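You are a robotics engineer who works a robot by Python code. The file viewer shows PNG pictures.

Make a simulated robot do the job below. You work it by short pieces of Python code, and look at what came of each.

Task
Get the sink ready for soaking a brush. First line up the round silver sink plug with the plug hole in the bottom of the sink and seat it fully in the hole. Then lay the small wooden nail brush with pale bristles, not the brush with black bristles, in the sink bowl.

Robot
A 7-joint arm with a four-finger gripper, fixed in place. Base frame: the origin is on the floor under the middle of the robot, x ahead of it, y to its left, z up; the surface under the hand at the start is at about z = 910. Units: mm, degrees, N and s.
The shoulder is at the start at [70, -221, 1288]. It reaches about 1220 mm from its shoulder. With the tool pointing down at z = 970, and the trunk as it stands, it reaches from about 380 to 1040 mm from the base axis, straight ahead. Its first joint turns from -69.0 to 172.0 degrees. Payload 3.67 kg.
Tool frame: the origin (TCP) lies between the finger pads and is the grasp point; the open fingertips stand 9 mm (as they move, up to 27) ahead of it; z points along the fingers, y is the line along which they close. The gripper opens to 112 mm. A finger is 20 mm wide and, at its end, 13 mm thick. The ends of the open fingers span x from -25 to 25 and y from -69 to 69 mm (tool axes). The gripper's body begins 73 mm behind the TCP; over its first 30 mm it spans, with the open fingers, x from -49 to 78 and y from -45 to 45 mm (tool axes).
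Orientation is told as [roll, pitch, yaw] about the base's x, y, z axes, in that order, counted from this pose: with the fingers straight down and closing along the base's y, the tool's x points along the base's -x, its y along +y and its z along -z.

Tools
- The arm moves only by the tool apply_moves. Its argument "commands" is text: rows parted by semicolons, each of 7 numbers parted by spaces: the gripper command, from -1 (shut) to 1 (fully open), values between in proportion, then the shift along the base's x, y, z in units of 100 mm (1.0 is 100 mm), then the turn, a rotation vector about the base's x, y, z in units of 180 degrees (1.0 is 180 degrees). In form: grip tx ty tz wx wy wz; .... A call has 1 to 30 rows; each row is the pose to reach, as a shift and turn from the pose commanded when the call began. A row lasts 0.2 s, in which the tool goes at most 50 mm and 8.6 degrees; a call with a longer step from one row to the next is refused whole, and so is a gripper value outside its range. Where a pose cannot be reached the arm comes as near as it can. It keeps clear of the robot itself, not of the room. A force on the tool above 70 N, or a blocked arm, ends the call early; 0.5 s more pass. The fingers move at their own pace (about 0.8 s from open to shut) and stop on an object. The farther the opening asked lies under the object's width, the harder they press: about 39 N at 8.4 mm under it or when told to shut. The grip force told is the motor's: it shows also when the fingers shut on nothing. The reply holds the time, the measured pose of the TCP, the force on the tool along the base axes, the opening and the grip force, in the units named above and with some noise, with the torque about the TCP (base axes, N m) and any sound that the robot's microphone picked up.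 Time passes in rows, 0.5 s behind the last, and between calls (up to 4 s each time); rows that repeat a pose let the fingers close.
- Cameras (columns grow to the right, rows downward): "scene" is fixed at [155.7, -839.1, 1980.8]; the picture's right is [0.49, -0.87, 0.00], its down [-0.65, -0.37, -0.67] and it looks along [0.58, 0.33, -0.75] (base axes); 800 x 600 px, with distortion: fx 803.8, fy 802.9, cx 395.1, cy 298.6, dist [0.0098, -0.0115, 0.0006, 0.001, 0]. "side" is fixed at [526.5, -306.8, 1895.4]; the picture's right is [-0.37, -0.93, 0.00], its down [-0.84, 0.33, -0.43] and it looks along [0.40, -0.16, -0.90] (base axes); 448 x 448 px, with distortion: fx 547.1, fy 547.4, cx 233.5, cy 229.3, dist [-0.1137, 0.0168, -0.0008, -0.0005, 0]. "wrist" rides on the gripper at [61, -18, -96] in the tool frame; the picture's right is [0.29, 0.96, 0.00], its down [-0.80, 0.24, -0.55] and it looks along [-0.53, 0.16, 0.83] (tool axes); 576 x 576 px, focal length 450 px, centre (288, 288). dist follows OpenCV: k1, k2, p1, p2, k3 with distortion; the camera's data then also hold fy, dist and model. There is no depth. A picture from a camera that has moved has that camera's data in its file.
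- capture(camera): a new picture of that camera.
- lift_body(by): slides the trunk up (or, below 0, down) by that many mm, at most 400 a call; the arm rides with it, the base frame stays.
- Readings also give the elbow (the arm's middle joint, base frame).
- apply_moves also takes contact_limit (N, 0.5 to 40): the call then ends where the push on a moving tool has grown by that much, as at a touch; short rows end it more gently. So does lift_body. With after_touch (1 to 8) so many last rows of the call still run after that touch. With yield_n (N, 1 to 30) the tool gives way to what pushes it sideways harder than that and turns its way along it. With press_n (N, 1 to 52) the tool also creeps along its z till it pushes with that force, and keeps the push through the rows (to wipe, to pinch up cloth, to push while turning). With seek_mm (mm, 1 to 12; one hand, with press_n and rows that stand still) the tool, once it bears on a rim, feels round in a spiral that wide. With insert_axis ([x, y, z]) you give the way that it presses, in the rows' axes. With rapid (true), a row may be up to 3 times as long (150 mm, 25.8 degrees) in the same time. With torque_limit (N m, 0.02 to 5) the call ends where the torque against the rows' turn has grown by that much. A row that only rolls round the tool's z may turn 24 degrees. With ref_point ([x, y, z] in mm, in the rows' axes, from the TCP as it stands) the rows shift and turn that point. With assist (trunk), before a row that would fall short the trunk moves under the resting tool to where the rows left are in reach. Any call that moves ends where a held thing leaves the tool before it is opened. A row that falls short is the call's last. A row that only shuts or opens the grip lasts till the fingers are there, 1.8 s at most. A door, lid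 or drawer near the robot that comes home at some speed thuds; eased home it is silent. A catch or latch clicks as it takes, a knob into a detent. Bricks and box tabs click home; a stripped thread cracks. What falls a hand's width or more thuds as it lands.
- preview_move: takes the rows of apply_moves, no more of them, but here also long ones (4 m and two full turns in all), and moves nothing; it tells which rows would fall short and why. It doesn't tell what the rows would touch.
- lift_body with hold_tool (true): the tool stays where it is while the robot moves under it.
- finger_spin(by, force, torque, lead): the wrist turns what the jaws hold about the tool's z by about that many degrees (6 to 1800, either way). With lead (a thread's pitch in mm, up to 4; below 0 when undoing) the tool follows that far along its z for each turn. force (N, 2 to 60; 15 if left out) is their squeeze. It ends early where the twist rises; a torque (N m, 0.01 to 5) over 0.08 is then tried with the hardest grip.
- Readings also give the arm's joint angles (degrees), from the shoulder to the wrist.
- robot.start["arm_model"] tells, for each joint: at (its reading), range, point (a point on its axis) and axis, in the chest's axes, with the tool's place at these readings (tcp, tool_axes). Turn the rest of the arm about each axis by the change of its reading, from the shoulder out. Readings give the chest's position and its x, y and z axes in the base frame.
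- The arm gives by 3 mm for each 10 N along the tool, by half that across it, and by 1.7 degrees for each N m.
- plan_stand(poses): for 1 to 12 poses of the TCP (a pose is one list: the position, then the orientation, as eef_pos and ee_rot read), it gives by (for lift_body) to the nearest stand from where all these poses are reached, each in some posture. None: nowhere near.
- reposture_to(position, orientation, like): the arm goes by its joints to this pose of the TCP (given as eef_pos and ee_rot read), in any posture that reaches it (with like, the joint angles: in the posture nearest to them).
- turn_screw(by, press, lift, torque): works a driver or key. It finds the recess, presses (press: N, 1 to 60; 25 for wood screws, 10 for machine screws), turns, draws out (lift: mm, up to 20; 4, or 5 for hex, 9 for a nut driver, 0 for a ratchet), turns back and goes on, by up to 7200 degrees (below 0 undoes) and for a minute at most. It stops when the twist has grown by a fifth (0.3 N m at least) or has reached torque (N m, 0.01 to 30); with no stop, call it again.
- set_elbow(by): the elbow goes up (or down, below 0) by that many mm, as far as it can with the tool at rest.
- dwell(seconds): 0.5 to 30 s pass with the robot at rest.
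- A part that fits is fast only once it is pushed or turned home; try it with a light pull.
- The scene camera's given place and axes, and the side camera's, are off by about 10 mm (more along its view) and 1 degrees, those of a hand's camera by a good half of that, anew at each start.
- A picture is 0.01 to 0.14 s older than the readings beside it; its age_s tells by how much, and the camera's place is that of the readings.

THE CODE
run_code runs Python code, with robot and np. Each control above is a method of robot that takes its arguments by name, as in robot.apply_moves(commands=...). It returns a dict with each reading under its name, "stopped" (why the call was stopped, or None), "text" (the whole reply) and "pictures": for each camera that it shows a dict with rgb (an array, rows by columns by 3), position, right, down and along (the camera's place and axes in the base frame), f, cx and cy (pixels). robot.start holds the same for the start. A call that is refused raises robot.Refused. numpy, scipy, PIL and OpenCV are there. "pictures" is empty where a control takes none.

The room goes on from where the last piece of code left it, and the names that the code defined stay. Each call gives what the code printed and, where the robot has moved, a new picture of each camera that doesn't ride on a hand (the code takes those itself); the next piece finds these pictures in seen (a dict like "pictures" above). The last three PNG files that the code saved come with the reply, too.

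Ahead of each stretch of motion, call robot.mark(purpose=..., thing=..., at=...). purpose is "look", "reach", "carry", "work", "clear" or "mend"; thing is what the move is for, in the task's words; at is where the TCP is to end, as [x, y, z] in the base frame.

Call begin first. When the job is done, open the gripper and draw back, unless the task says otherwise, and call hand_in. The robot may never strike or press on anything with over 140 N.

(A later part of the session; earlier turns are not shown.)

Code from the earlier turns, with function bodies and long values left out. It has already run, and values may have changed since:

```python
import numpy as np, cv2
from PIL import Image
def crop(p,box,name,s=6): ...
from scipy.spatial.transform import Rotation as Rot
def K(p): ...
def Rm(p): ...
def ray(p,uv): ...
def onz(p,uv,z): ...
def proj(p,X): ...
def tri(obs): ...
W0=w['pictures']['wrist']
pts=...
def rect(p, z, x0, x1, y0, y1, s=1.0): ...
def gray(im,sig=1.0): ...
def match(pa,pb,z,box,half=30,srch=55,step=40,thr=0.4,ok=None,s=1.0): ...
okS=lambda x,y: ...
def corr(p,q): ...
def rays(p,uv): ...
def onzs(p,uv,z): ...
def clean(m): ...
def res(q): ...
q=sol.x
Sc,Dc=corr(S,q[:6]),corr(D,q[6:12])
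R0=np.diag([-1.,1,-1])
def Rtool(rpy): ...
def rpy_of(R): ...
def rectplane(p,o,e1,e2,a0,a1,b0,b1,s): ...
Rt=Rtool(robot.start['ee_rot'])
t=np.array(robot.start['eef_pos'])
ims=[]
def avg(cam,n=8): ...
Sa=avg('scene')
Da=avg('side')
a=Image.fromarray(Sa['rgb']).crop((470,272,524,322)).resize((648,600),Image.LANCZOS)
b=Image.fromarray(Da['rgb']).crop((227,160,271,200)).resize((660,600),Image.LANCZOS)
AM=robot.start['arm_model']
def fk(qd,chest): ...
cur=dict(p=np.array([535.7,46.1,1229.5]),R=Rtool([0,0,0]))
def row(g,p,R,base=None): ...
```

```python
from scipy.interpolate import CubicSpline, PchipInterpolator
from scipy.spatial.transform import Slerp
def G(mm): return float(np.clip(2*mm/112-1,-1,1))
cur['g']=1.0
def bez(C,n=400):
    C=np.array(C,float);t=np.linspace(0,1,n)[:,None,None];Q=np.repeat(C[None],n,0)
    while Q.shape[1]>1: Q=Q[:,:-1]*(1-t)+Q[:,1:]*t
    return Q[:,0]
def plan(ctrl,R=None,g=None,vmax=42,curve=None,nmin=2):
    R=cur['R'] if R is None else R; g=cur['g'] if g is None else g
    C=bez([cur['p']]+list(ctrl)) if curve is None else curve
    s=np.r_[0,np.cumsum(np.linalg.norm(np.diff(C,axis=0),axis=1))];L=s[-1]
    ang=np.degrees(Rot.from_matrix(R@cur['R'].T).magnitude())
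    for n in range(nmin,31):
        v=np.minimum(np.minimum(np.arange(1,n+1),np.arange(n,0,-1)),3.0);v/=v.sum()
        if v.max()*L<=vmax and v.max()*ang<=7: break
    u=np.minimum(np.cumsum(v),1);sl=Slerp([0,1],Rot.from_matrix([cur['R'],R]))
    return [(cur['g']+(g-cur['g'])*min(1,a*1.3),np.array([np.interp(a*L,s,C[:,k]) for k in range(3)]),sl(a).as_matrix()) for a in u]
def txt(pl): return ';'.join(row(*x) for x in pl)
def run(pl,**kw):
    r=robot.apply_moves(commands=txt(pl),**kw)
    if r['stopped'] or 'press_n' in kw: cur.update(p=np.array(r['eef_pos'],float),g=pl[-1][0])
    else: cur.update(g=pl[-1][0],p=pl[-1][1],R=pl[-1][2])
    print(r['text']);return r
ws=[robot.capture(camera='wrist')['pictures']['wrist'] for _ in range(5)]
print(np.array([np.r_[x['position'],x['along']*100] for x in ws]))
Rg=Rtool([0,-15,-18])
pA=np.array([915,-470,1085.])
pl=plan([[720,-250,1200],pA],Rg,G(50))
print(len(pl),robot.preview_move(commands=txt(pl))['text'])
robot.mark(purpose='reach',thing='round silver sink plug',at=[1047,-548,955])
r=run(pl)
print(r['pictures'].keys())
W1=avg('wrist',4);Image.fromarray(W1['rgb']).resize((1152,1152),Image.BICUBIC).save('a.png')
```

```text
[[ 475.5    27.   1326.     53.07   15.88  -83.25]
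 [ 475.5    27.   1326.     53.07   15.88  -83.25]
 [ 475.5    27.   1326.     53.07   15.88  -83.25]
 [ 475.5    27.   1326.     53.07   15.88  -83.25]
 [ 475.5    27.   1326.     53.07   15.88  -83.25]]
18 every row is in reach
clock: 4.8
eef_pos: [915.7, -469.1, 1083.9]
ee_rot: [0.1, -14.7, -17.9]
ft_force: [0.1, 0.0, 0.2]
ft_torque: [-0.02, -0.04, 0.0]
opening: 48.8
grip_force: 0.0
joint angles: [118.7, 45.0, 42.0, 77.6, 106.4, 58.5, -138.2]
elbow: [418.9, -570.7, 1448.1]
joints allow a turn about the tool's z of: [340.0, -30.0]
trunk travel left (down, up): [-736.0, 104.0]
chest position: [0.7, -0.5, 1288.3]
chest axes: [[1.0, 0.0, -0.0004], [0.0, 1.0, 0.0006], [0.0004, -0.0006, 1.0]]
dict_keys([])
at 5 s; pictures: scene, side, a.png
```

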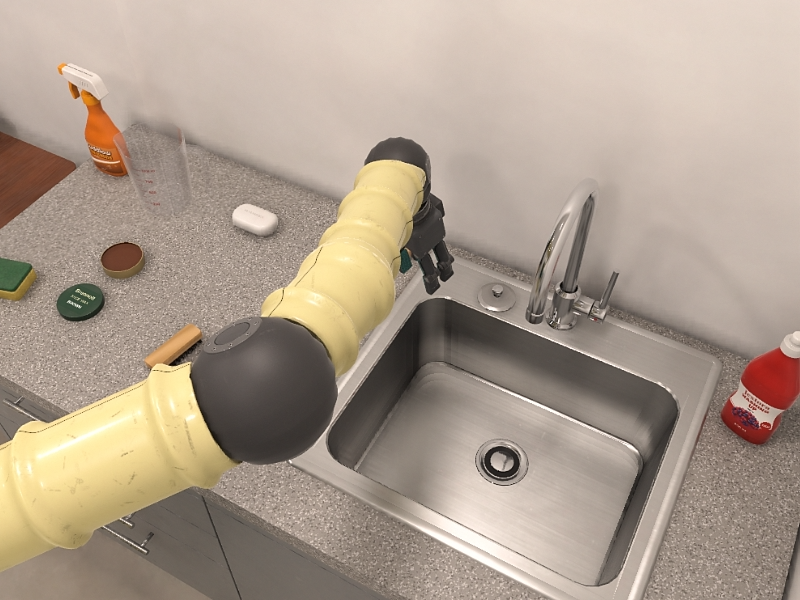

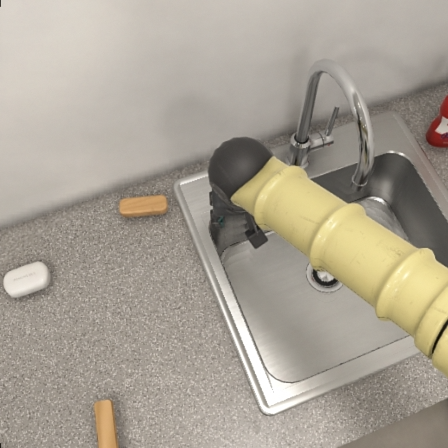

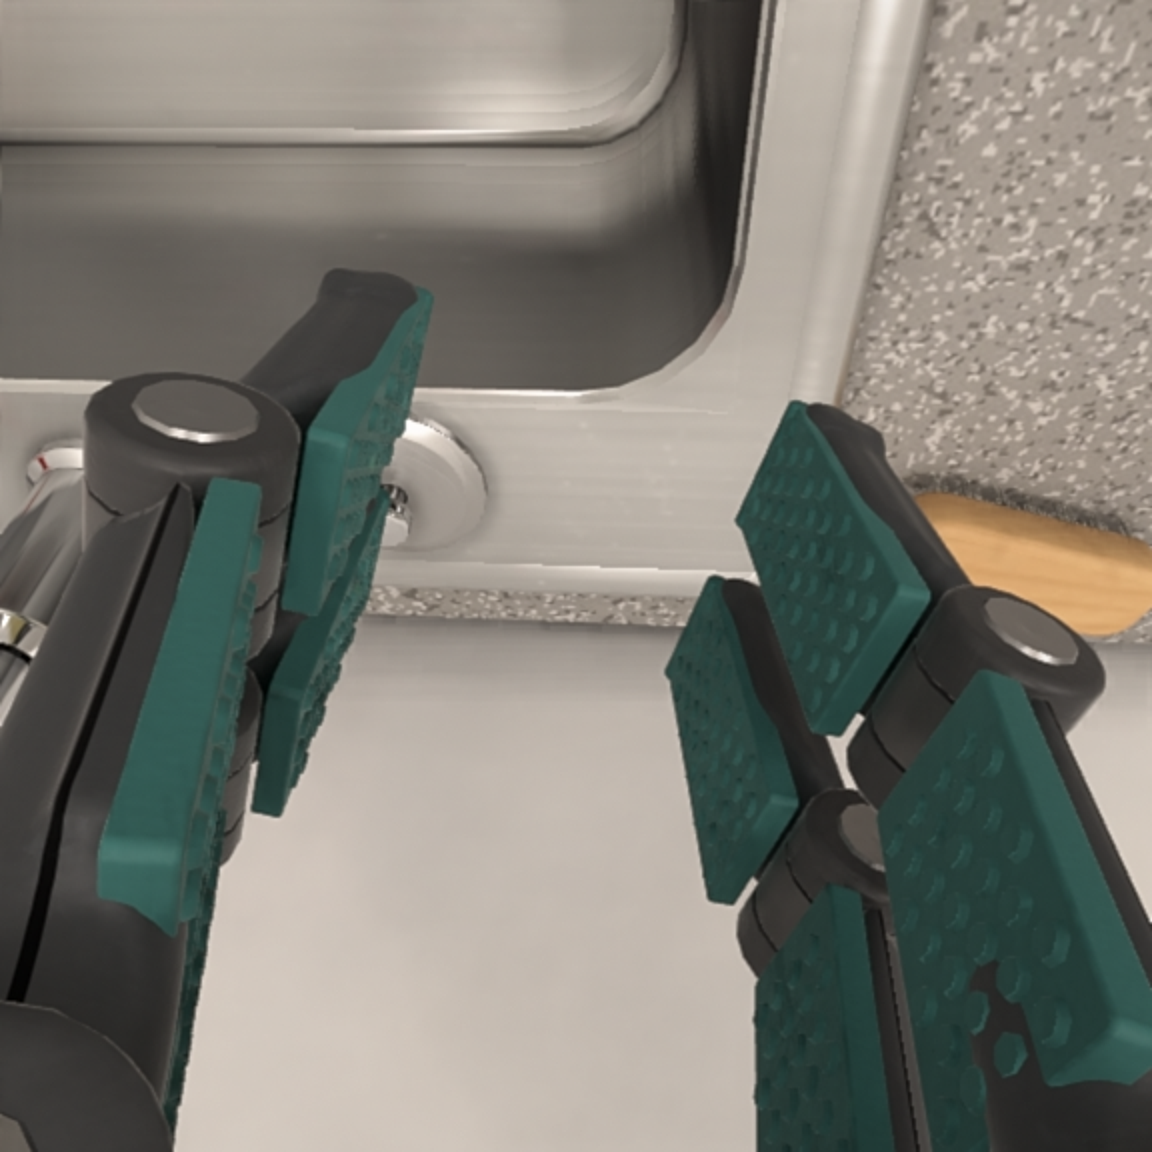

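```python
# nominal hand-eye
al=np.array([-0.53,0.16,0.83]);
Wt=dict(position=np.array([60.7,-18.2,-96.]),f=449.5,cx=288.,cy=288.)
rt=np.array([0.2874,0.9578,0]);hz=np.array([-0.9578,0.2874,0]);th=np.radians(33.6)
Wt['right']=rt;Wt['along']=hz*np.sin(th)+np.array([0,0,np.cos(th)]);Wt['down']=np.cross(Wt['along'],rt)
print(Rm(Wt))
def toolpose(p):
    R=Rm(p).T@Rm(Wt);return p['position']-R@Wt['position'],R
for p in (W0,W1):
    t,R=toolpose(p);print(t,rpy_of(R))
def ony(p,uv,y):
    o,v=ray(p,uv);return o+v*(y-o[1])/v[1]
def onx(p,uv,x):
    o,v=ray(p,uv);return o+v*(x-o[0])/v[0]
h=lambda uv:(uv[0]/2-.25,uv[1]/2-.25)
for cam in (Wt,corr(Wt,q[12:18])):
  for uv,x in [((795,403),25),((737,521),5),((710,578),-5),((665,672),-25),((432,293),25),((390,490),-5)]:
    print(x,onx(cam,h(uv),x),onz(cam,h(uv),24))
W1c=corr(W1,q[12:18])
print(proj(W1c,[[1053.5,-550.5,941.4],[1052.8,-551,917.6],[1052.8,-518,917.6]])*2, proj(W1,[[1053.5,-550.5,941.4],[1052.8,-551,917.6],[1052.8,-518,917.6]])*2)
m1=match(Sa,W1,912,(900,1040,-350,-270),half=16,srch=50,step=15,thr=0.6)
m2=match(Da,W1,912,(880,1020,-375,-290),half=16,srch=30,step=15,thr=0.6)
for m in (m1,m2): print(len(m));print(np.array([k[2] for k in m])[::4])
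crop(W1,(170,195,260,285),'a.png',10)
```

```text
[[ 0.29  0.96  0.  ]
 [-0.8   0.24 -0.55]
 [-0.53  0.16  0.83]]
[ 536.28   45.17 1230.05] [-0.03 -0.05  0.02]
[ 916.65 -469.91 1084.66] [ -0.   -14.78 -17.87]
25 [25.   22.1  13.55] [21.6  25.94 24.  ]
5 [ 5.   22.69 16.45] [ 1.26 25.43 24.  ]
-5 [-5.   22.36 15.85] [-9.78 25.31 24.  ]
-25 [-25.    22.53  17.12] [-30.21  25.01  24.  ]
25 [ 25.   -25.94  14.78] [ 22.03 -26.59  24.  ]
-5 [ -5.   -26.23  17.51] [ -8.75 -26.69  24.  ]
25 [25.   23.27 16.64] [22.61 26.03 24.  ]
5 [ 5.   24.02 19.73] [ 2.89 25.6  24.  ]
-5 [-5.   23.73 19.19] [-7.82 25.52 24.  ]
-25 [-25.    24.    20.53] [-27.63  25.28  24.  ]
25 [ 25.   -24.51  17.64] [ 22.95 -24.91  24.  ]
-5 [ -5.   -24.71  20.83] [ -6.83 -24.91  24.  ]
[[380.42 532.01]
 [392.66 484.75]
 [481.86 487.25]] [[389.86 528.59]
 [401.81 482.07]
 [489.92 484.49]]
53
[[ 900.   -350.    -20.7    42.96    1.  ]
 [ 900.   -275.     41.15   -4.93    1.  ]
 [ 915.   -305.     42.06   30.94    1.  ]
 [ 930.   -320.     15.03   41.02    1.  ]
 [ 945.   -335.    -33.69   40.96    0.67]
 [ 945.   -275.     43.03   13.93    1.  ]
 [ 960.   -305.     22.22   41.82    0.97]
 [ 975.   -335.    -17.13  -25.44    0.86]
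 [ 990.   -350.    -17.34  -25.72    0.86]
 [1005.   -350.    -17.42  -25.98    0.86]
 [1005.   -290.     20.1    44.95    1.  ]
 [1020.   -320.    -17.26  -26.31    0.88]
 [1035.   -335.    -17.54  -26.69    0.84]
 [1035.   -275.     17.93   42.      1.  ]]
37
[[ 880.   -375.    -29.15   14.58    0.86]
 [ 880.   -300.      9.35   -2.15    1.  ]
 [ 910.   -330.    -17.93   29.04    1.  ]
 [ 925.   -315.     -1.66   26.98    1.  ]
 [ 940.   -300.     23.     29.01    1.  ]
 [ 955.   -300.      6.03   27.98    1.  ]
 [ 970.   -300.    -13.91   26.11    0.83]
 [ 985.   -300.    -25.     26.95    0.65]
 [1000.   -330.     -4.08   -0.98    0.69]
 [1015.   -330.     -4.27   -0.75    0.9 ]]
at 5 s; pictures: a.png
```

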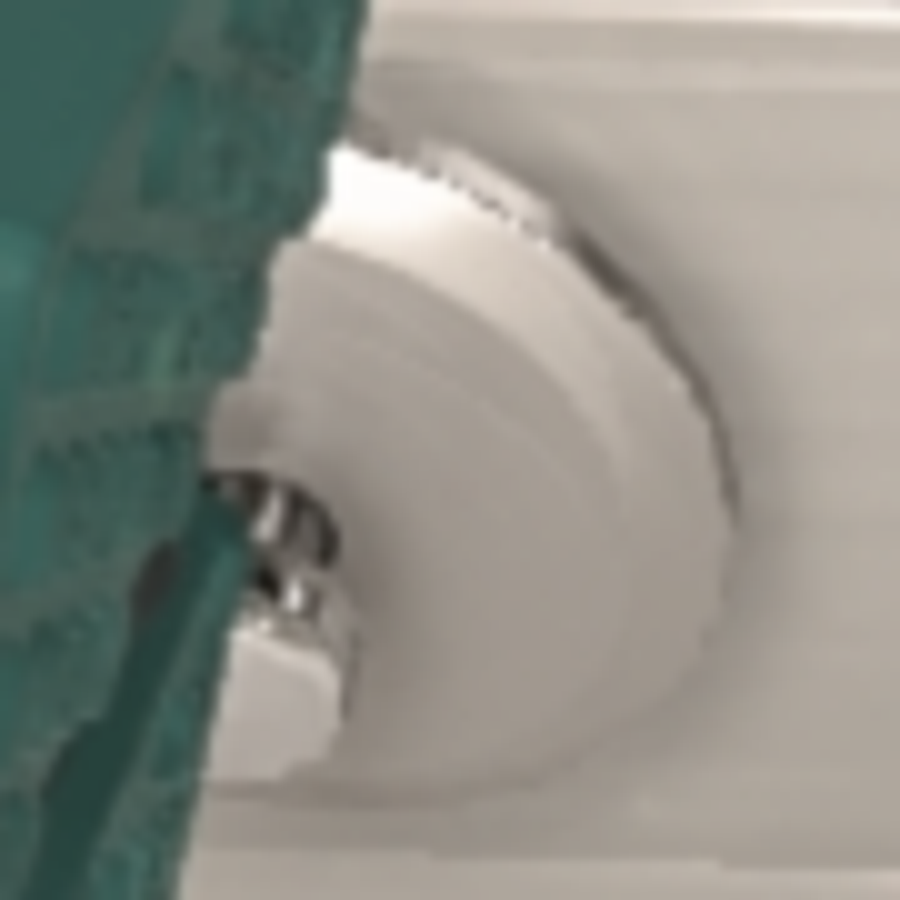

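```python
head=np.array([1053.5,-550.5,937.])
pg=head-Rg@np.array([0,0,19.])
pB=pg-Rg[:,2]*42
pl=plan([pB-Rg[:,2]*55,pB],Rg,G(44),vmax=35)
print(len(pl),robot.preview_move(commands=txt(pl))['text'],pB)
r=run(pl)
W2=avg('wrist',4);Image.fromarray(W2['rgb']).resize((1152,1152),Image.BICUBIC).save('a.png')
print(toolpose(W2)[0],rpy_of(toolpose(W2)[1]),proj(corr(W2,q[12:18]),[[1053.5,-550.5,941.4],[1052.8,-551,917.6]])*2)
```

```text
8 every row is in reach [1038.48 -545.62  995.92]
clock: 7.0
eef_pos: [1036.3, -548.0, 992.7]
ee_rot: [-0.1, -14.9, -17.8]
ft_force: [0.5, 1.1, -0.2]
ft_torque: [-0.01, 0.03, 0.02]
opening: 44.8
grip_force: 0.1
joint angles: [97.5, 33.8, 50.8, 39.4, 117.0, 59.6, -161.4]
elbow: [515.6, -483.7, 1322.1]
joints allow a turn about the tool's z of: [340.0, -10.0]
trunk travel left (down, up): [-736.0, 104.0]
chest position: [1.2, -1.2, 1287.1]
chest axes: [[1.0, -0.0001, -0.0005], [0.0001, 1.0, 0.0009], [0.0005, -0.0009, 1.0]]
[1037.56 -549.41  994.23] [ -0.05 -15.04 -17.88] [[586.39 420.98]
 [591.53 340.99]]
at 7 s; pictures: scene, side, a.png
```

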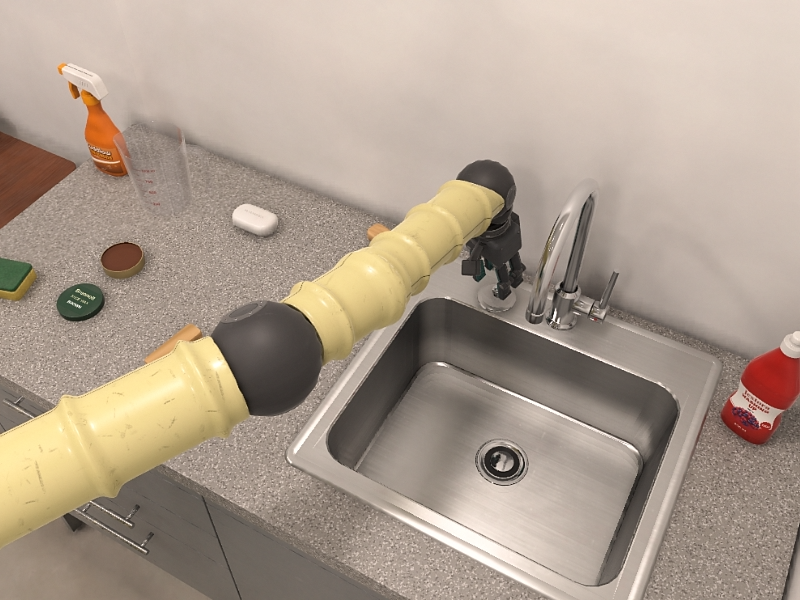

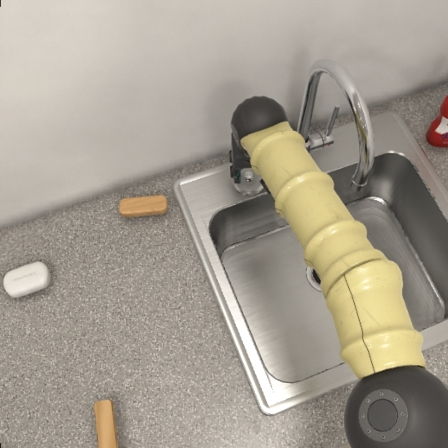

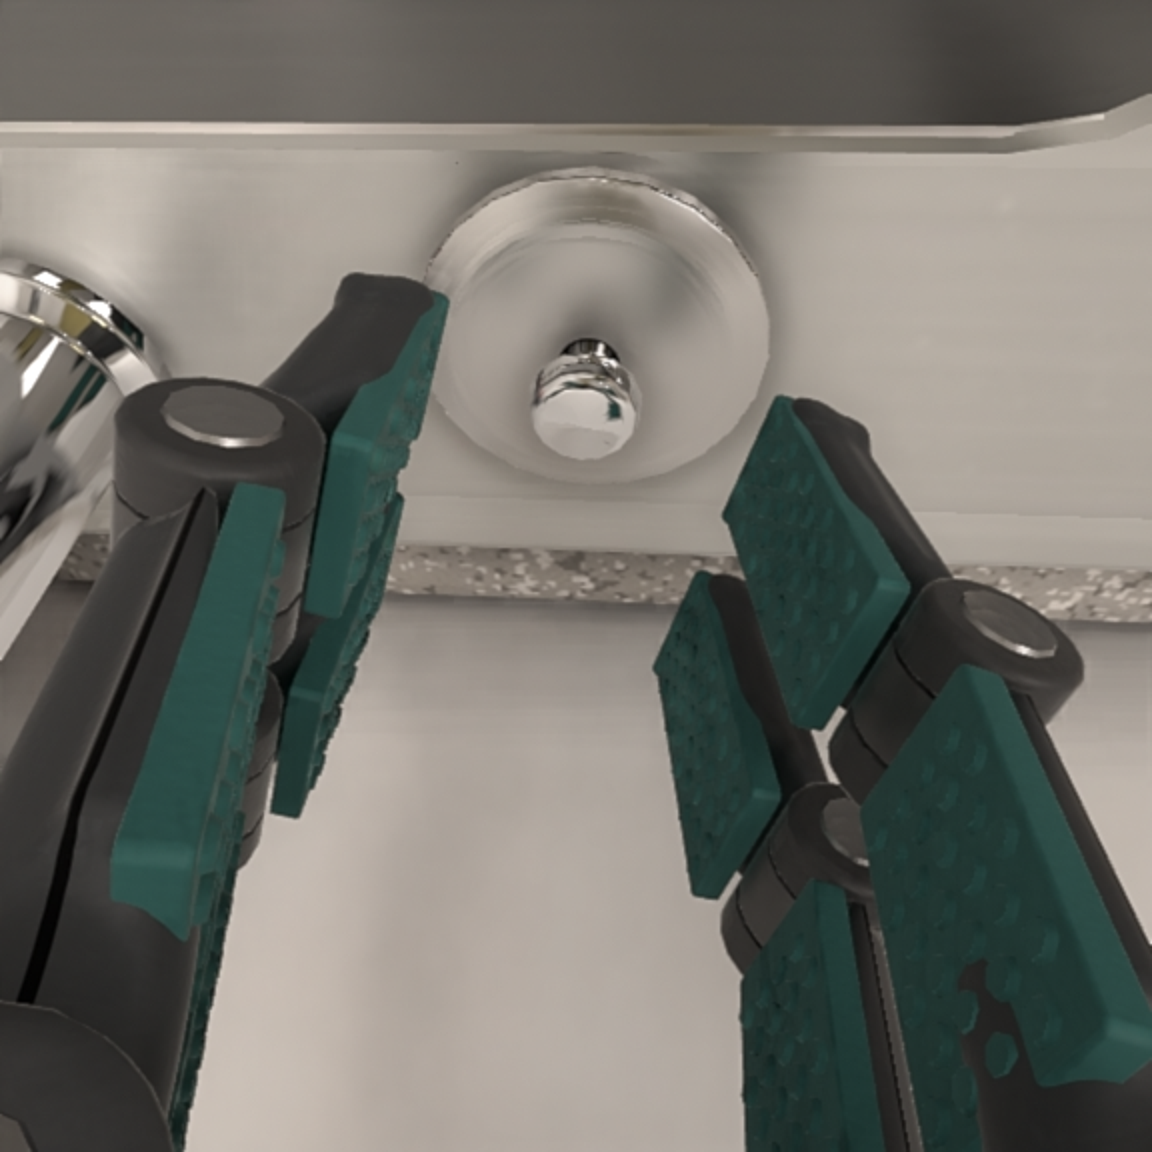

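```python
W2c=corr(W2,q[12:18])
crop(W2,(200,70,400,250),'a.png',6)
print('top',tri([(W2c,h((584,423))),(Sc,pts['knob'][0]),(Dc,pts['knob'][1])]))
def fitc(Pt):
    Pt=np.array(Pt)[:,:2];A=np.c_[2*Pt,np.ones(len(Pt))];s=np.linalg.lstsq(A,(Pt**2).sum(1),rcond=None)[0]
    r=np.sqrt(s[2]+s[0]**2+s[1]**2);return s[:2],round(r,2),np.abs(np.linalg.norm(Pt-s[:2],axis=1)-r).max().round(2)
rim=[(597,177),(520,190),(465,223),(432,270),(680,200),(735,245),(768,320),(755,390),(700,455),(600,483),(520,468),(460,425)]
for z in (916,918,920,922): print(z,fitc([onz(W2c,h(u),z) for u in rim]))
for n,uv,x in [('stembase',(592,338),1053.5-5.75),('headbot',(588,355),1043.5),('headtop',(586,377),1043.5),('inner',(595,237),1053.5-22)]: print(n,onx(W2c,h(uv),x))
print(onz(W2c,h((531,400)),938),onz(W2c,h((641,405)),938))
Wtc=corr(Wt,q[12:18])
for uv,x in [((779,397),25),((723,515),5),((699,574),-5),((654,667),-25),((448,295),25),((403,495),-5)]:
    print(x,onx(Wtc,h(uv),x))
```

```text
top (array([1053.4, -550.6,  941.7]), [0.4, 0.6, 0.4])
916 (array([1056.37, -551.29]), np.float64(34.47), np.float64(0.44))
918 (array([1055.02, -551.15]), np.float64(34.01), np.float64(0.44))
920 (array([1053.67, -551.02]), np.float64(33.56), np.float64(0.43))
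922 (array([1052.32, -550.88]), np.float64(33.1), np.float64(0.43))
stembase [1047.75 -550.55  924.14]
headbot [1043.5  -550.49  935.84]
headtop [1043.5  -550.43  942.23]
inner [1031.5  -550.2   917.58]
[1051.68 -560.67  938.  ] [1052.22 -541.08  938.  ]
25 [25.   21.13 17.13]
5 [ 5.   21.96 20.43]
-5 [-5.   22.02 19.53]
-25 [-25.    22.16  21.16]
25 [ 25.   -22.65  18.65]
-5 [ -5.   -22.78  20.38]
at 7 s; pictures: a.png
```

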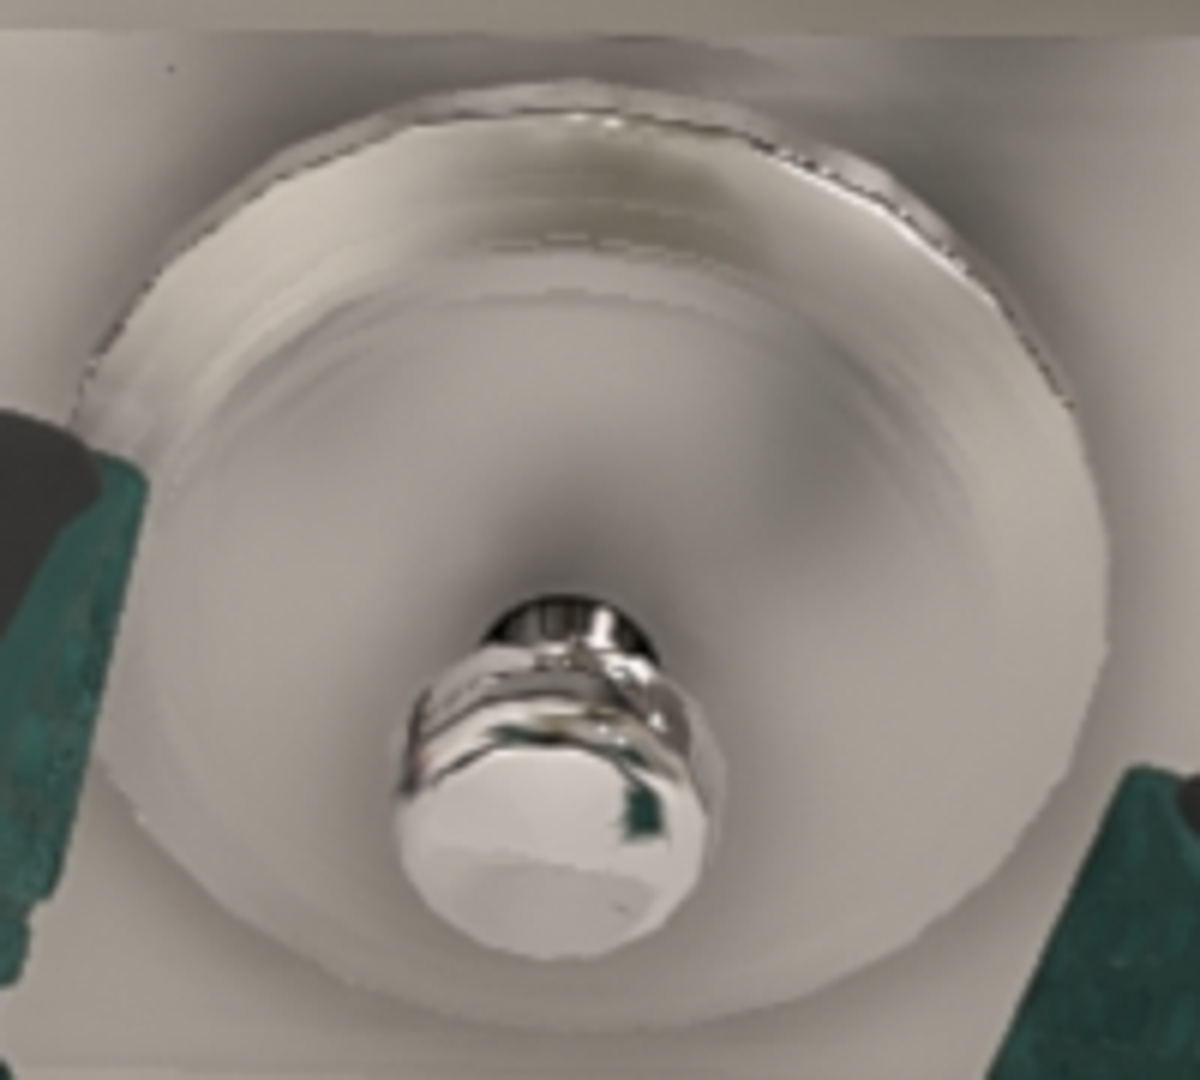

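```python
off=toolpose(W2)[0]-cur['p'];print(off)
Rg=Rtool([0,-15,-29])
head=np.array([1053.4,-550.7,937.])
zt=(956-937-14*np.sin(np.radians(15)))/np.cos(np.radians(15))
pg=head-Rg@np.array([14,-0.3,zt]);print(pg,zt)
pl=plan([pg-off+[0,0,20],pg-off],Rg,G(36),vmax=12)
pv=robot.preview_move(commands=txt(pl))['text'];print(len(pl),pv)
if pv.startswith('every'):
    robot.mark(purpose='reach',thing='round silver sink plug',at=pg.round().tolist())
    r=run(pl,contact_limit=6)
    W3=avg('wrist',4);Image.fromarray(W3['rgb']).resize((1152,1152),Image.BICUBIC).save('a.png')
    t,R=toolpose(W3);print(t,rpy_of(R),R.T@(head-t),proj(corr(W3,q[12:18]),[[1053.4,-550.7,941.7]])*2)
```

```text
[-0.92 -3.79 -1.69]
[1061.77 -555.    956.  ] 15.91895873375586
6 every row is in reach
clock: 9.5
eef_pos: [1062.9, -551.4, 957.5]
ee_rot: [0.2, -14.8, -28.7]
ft_force: [0.0, 0.3, 0.2]
ft_torque: [-0.01, -0.03, -0.03]
opening: 35.5
grip_force: 0.1
joint angles: [89.5, 25.9, 52.6, 21.3, 119.8, 62.7, -157.9]
elbow: [550.0, -424.3, 1263.5]
joints allow a turn about the tool's z of: [330.0, -10.0]
trunk travel left (down, up): [-736.0, 104.0]
chest position: [0.9, -1.1, 1287.1]
chest axes: [[1.0, 0.0, -0.0002], [0.0, 1.0, 0.0008], [0.0002, -0.0008, 1.0]]
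[1062.9  -552.15  957.02] [  0.03 -14.95 -28.76] [13.88 -3.31 17.01] [[569.81 445.81]]
at 10 s; pictures: scene, side, a.png
```

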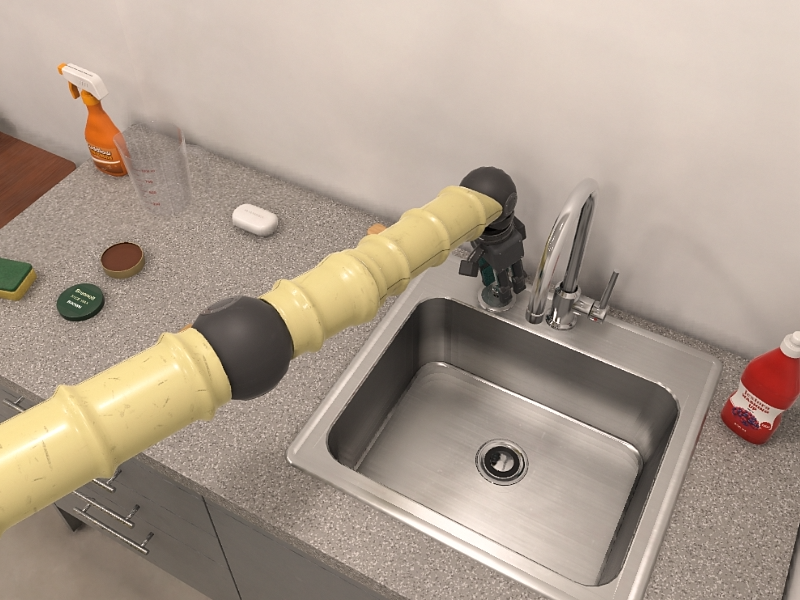

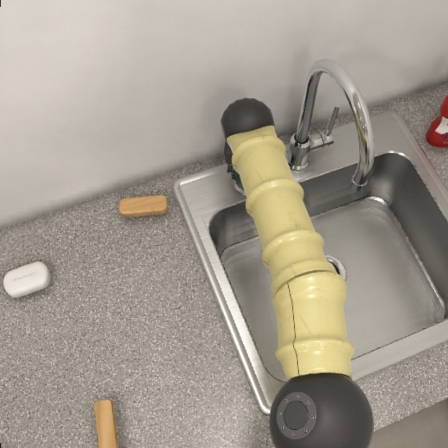

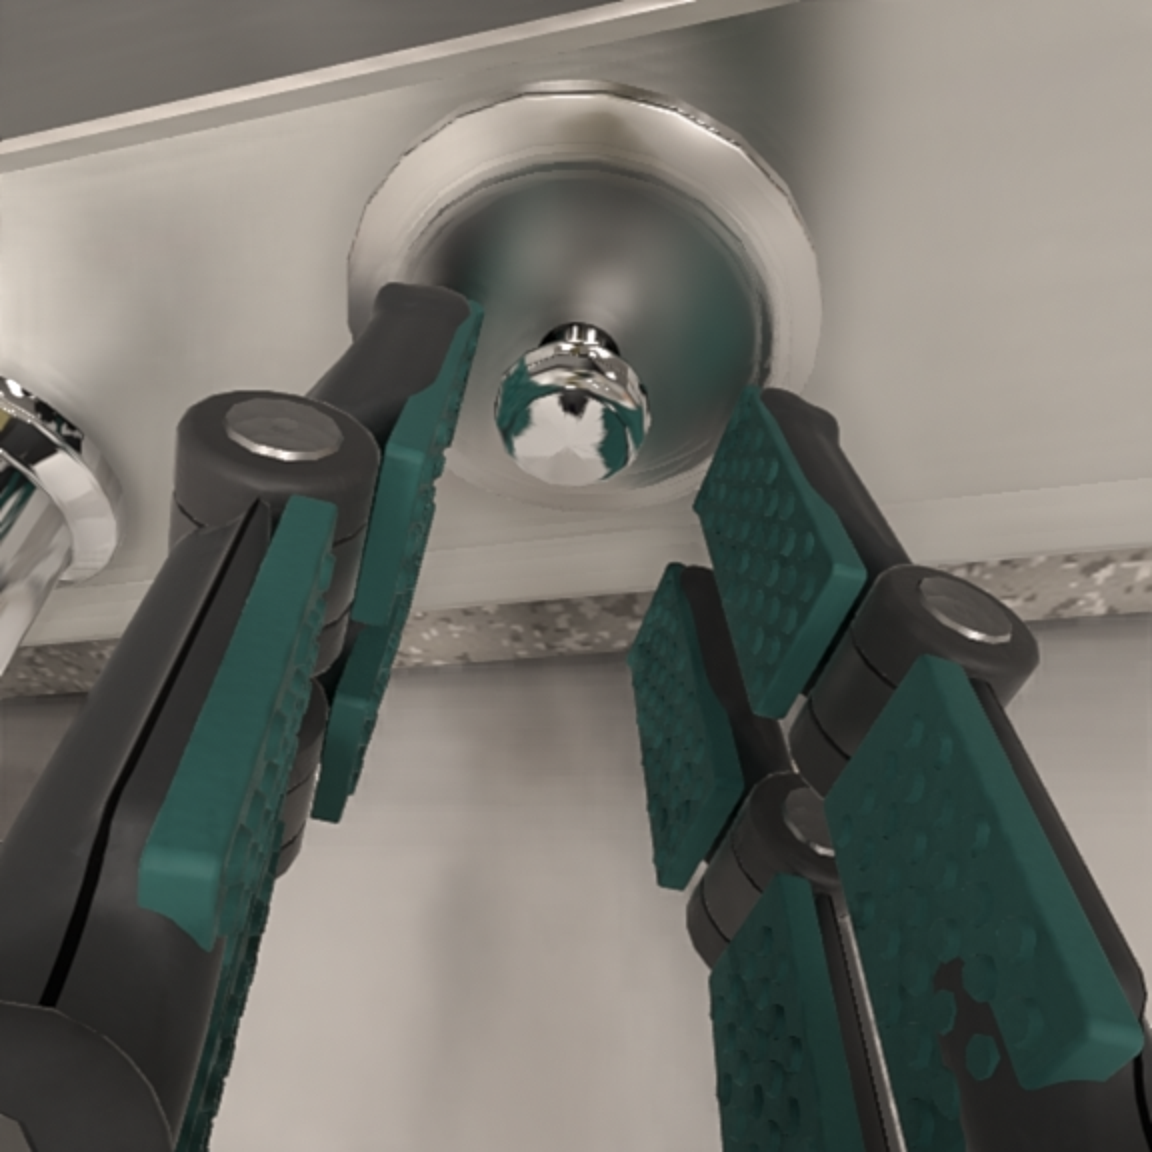

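```python
p1=cur['p']+Rg[:,1]*-2.5+[0,0,-1.5]
pl=[(G(30),p1,Rg),(G(20),p1,Rg),(-1,p1,Rg),(-1,p1,Rg)]
r=run(pl)
W4=avg('wrist',4);Image.fromarray(W4['rgb']).resize((1152,1152),Image.BICUBIC).save('a.png')
t,R=toolpose(W4);print(t,rpy_of(R),R.T@(head-t),proj(corr(W4,q[12:18]),[[1053.4,-550.7,941.7]])*2)
```

```text
clock: 11.4
eef_pos: [1061.7, -553.4, 954.6]
ee_rot: [0.2, -14.8, -28.7]
ft_force: [-0.4, 0.6, 0.1]
mean force: [-0.21, 0.04, 0.19]
ft_torque: [0.01, 0.05, -0.03]
opening: 20.8
grip_force: 38.5
joint angles: [89.5, 26.2, 52.7, 21.6, 119.8, 62.6, -157.9]
elbow: [546.8, -422.5, 1261.3]
joints allow a turn about the tool's z of: [330.0, -10.0]
trunk travel left (down, up): [-736.0, 104.0]
chest position: [1.1, -1.0, 1287.1]
chest axes: [[1.0, 0.0, -0.0004], [0.0, 1.0, 0.0007], [0.0004, -0.0007, 1.0]]
[1062.75 -554.42  956.43] [  0.08 -14.95 -28.73] [14.66 -1.25 16.2 ] [[587.13 447.52]]
at 11 s; pictures: scene, side, a.png
```

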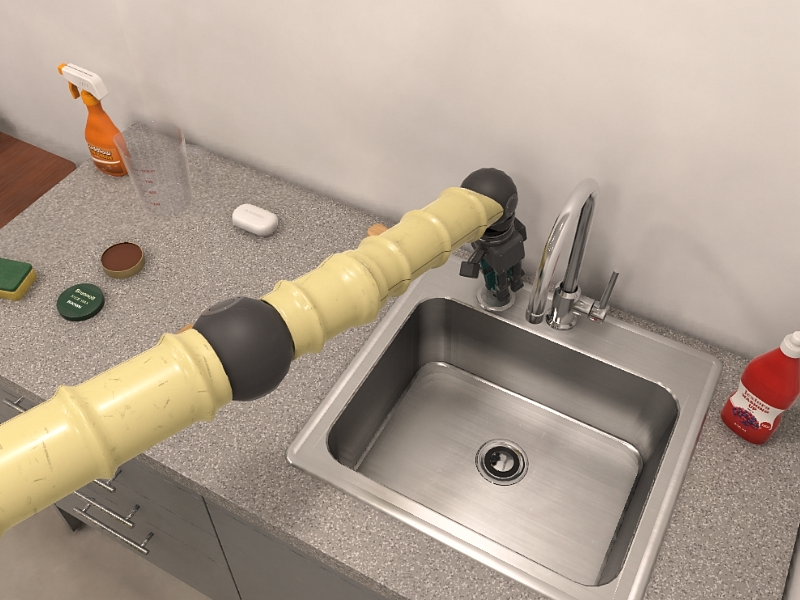

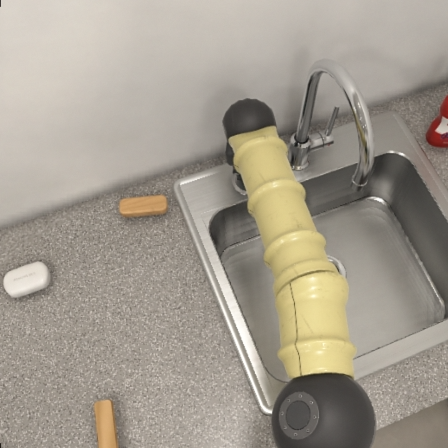

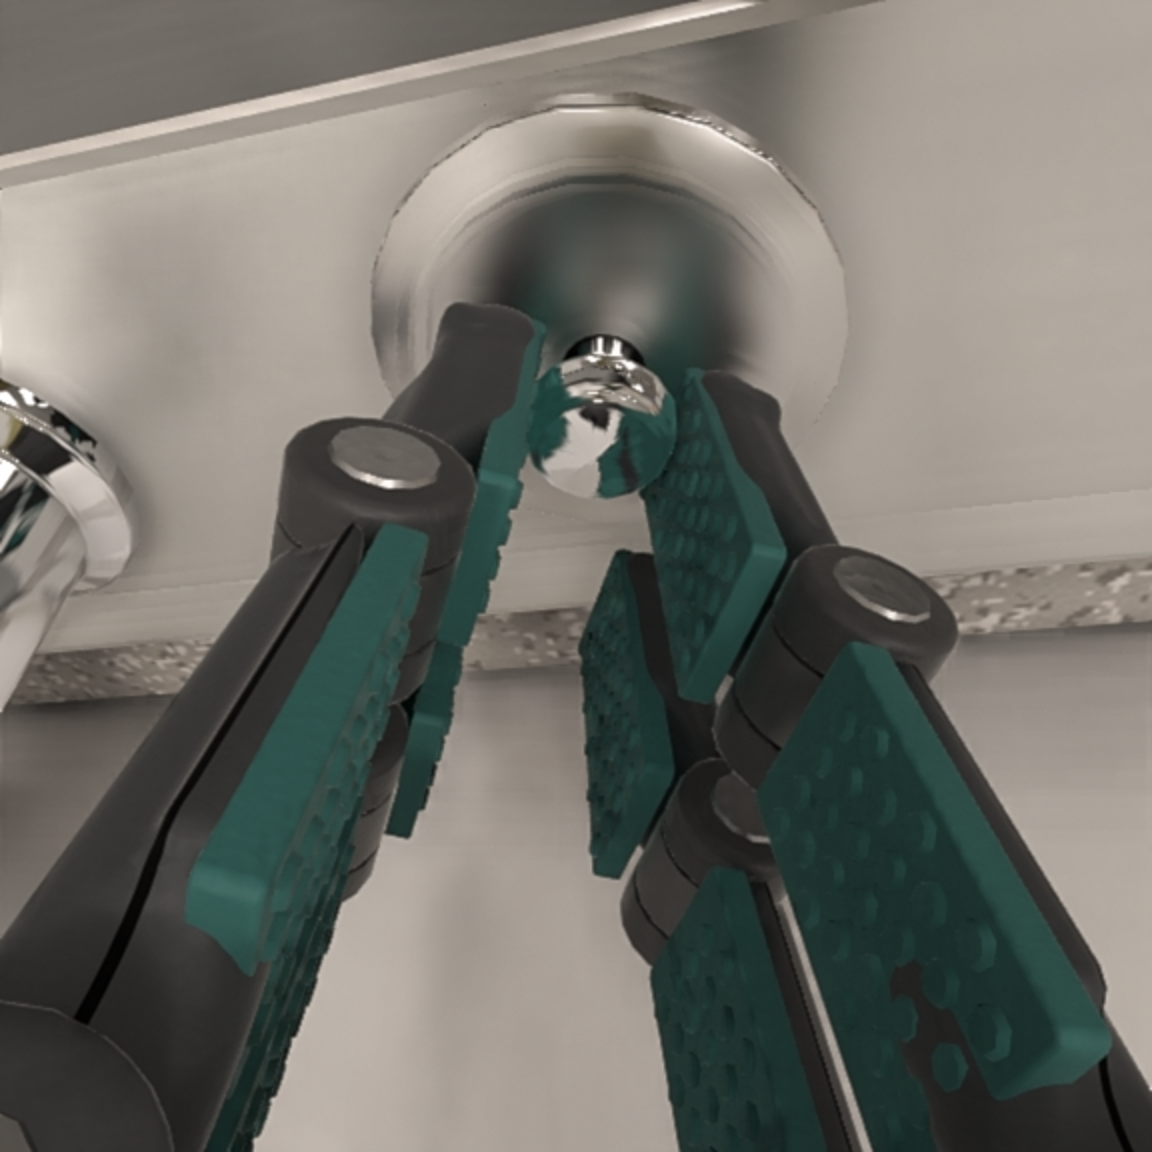

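```python
W4c=corr(W4,q[12:18])
rim4=[(600,106),(540,110),(482,133),(435,167),(398,212),(378,260),(660,112),(715,131),(765,162),(808,207),(838,262),(848,325),(838,385),(372,320),(380,380)]
c4=fitc([onz(W4c,h(u),920.3) for u in rim4]);print(c4)
t4,R4=toolpose(W4)
discT=R4.T@(np.r_[c4[0],920.3]-t4);nT=R4.T@np.array([0,0,1.]);print(discT,nT)
def camat(t,R):
    n=dict(Wtc);n['position']=t+R@Wtc['position']
    for k in('right','down','along'): n[k]=R@Wtc[k]
    return n
def circ(c,r,n=60):
    a=np.linspace(0,2*np.pi,n);return np.array(c)+np.c_[np.cos(a),np.sin(a),0*a]*r
drain=np.array([859.3,-666.5,741.4])
spout=np.array([[871,-668,z] for z in range(1105,1180,10)]+[[886,-667,1216],[913,-667,1245],[953,-667,1256],[998,-667,1252],[1040,-667,1231]]+[[1061,-667,z] for z in range(920,1200,20)],float)
def clear(t,R):
    return min(np.linalg.norm(spout-(t-R[:,2]*d),axis=1).min()-13-rr for d,rr in [(0,35),(60,60),(100,68),(140,60),(180,50),(221,48)])
im=cv2.resize(W4['rgb'],(1152,1152)).copy()
for i,c in enumerate([(850,-570,830),(860,-580,810),(870,-590,790),(880,-595,800),(850,-590,790),(859,-666,765)]):
    t=np.array(c)-Rg@discT
    uv=proj(camat(t,Rg),circ(drain,46))*2
    cv2.polylines(im,[uv.astype('i4')],True,[(255,0,0),(0,255,0),(0,0,255),(255,255,0),(255,0,255),(0,255,255)][i],2);print(c,round(clear(t,Rg)))
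Image.fromarray(im).save('a.png')
```

```text
(array([1054.28, -549.76]), np.float64(33.68), np.float64(0.45))
[18.66 -0.02 32.41] [-0.26  0.   -0.97]
(850, -570, 830) 78
(860, -580, 810) 70
(870, -590, 790) 67
(880, -595, 800) 55
(850, -590, 790) 75
(859, -666, 765) 47
at 11 s; pictures: a.png
```

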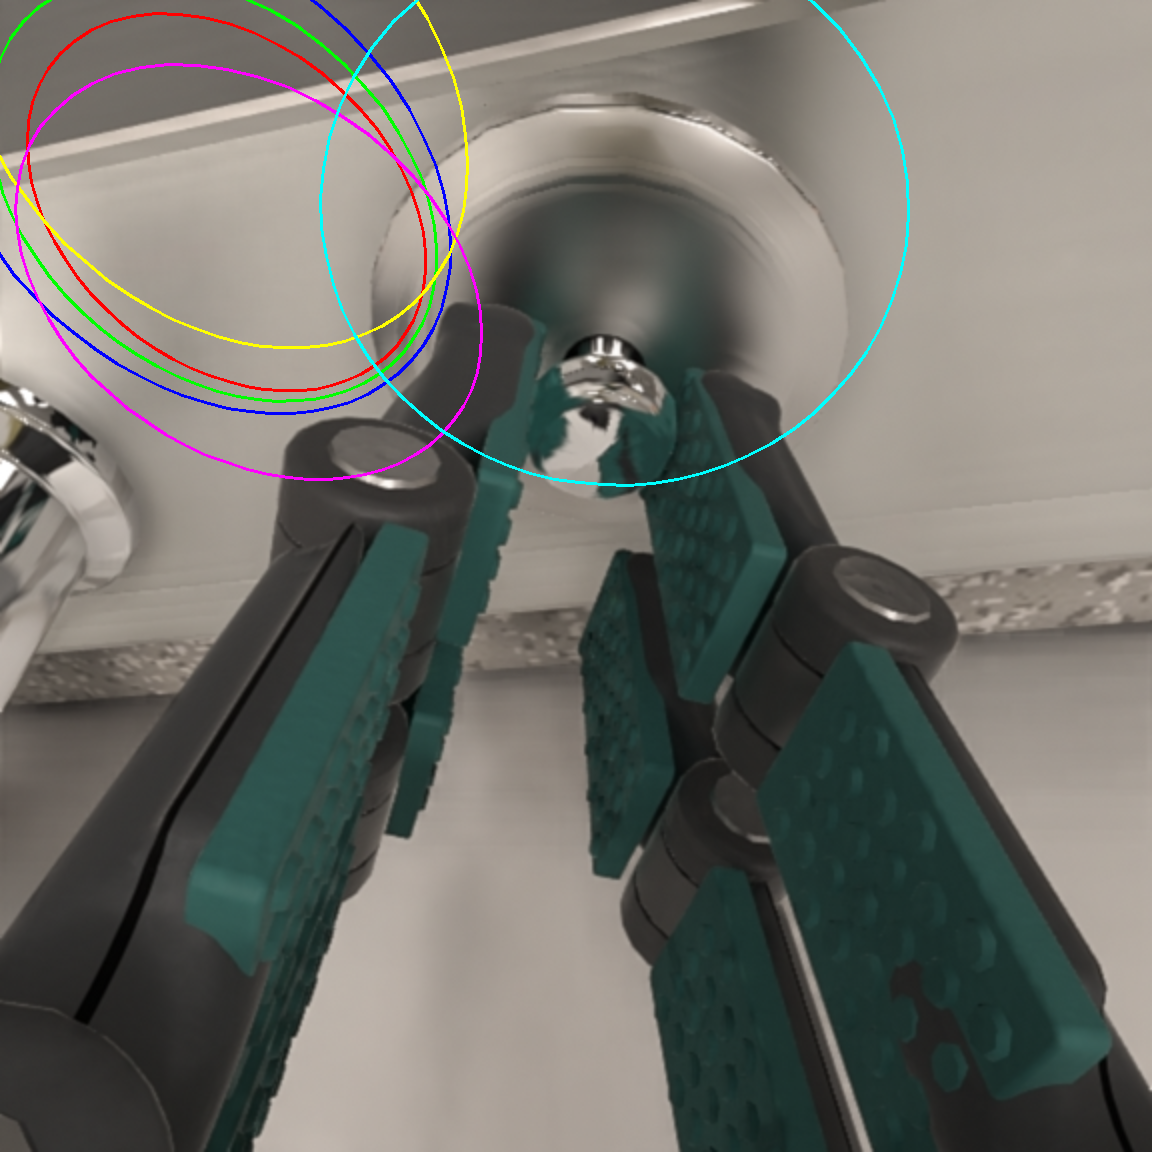

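```python
T=lambda c:np.array(c,float)-Rg@discT
pl=plan([T((1050,-549,985)),T((930,-540,980)),T((865,-545,905)),T((853,-573,818))],Rg,-1,vmax=28)
for g_,p_,R_ in pl: print(p_+Rg@discT,round(clear(p_,R_)))
pv=robot.preview_move(commands=txt(pl))['text'];print(len(pl),pv)
if pv.startswith('every'):
    robot.mark(purpose='carry',thing='round silver sink plug',at=T(drain).round().tolist())
    r=run(pl)
    W5=avg('wrist',4);Image.fromarray(W5['rgb']).resize((1152,1152),Image.BICUBIC).save('a.png')
    t,R=toolpose(W5);print(t,t-cur['p'],rpy_of(R),proj(corr(W5,q[12:18]),drain)*2)
```

```text
[1051.68 -548.71  929.02] 47
[1043.01 -548.24  944.79] 50
[1019.66 -547.07  958.15] 59
[ 992.63 -546.14  960.64] 71
[ 965.83 -545.83  955.85] 73
[ 940.57 -546.31  945.68] 62
[ 917.58 -547.75  931.15] 57
[ 897.43 -550.28  912.97] 58
[ 880.65 -554.01  891.84] 61
[ 867.58 -559.03  868.46] 68
[ 858.39 -565.36  843.6 ] 76
[ 854.38 -570.31  826.57] 76
[ 853. -573.  818.] 76
13 every row is in reach
clock: 14.5
eef_pos: [862.2, -578.5, 854.1]
ee_rot: [0.2, -14.8, -28.7]
ft_force: [0.1, 0.0, -1.8]
ft_torque: [0.0, -0.02, 0.03]
opening: 20.8
grip_force: 37.8
joint angles: [104.6, 48.8, 35.1, 74.5, 101.2, 41.7, -129.2]
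elbow: [424.6, -598.4, 1351.8]
joints allow a turn about the tool's z of: [330.0, -40.0]
trunk travel left (down, up): [-736.0, 104.0]
chest position: [0.1, -1.7, 1289.8]
chest axes: [[1.0, 0.0, -0.0004], [0.0, 1.0, 0.0009], [0.0004, -0.0009, 1.0]]
[ 862.83 -578.11  854.62] [ 1.39 -0.46  0.48] [  0.15 -14.99 -28.79] [[218.58 234.69]]
at 14 s; pictures: scene, side, a.png
```

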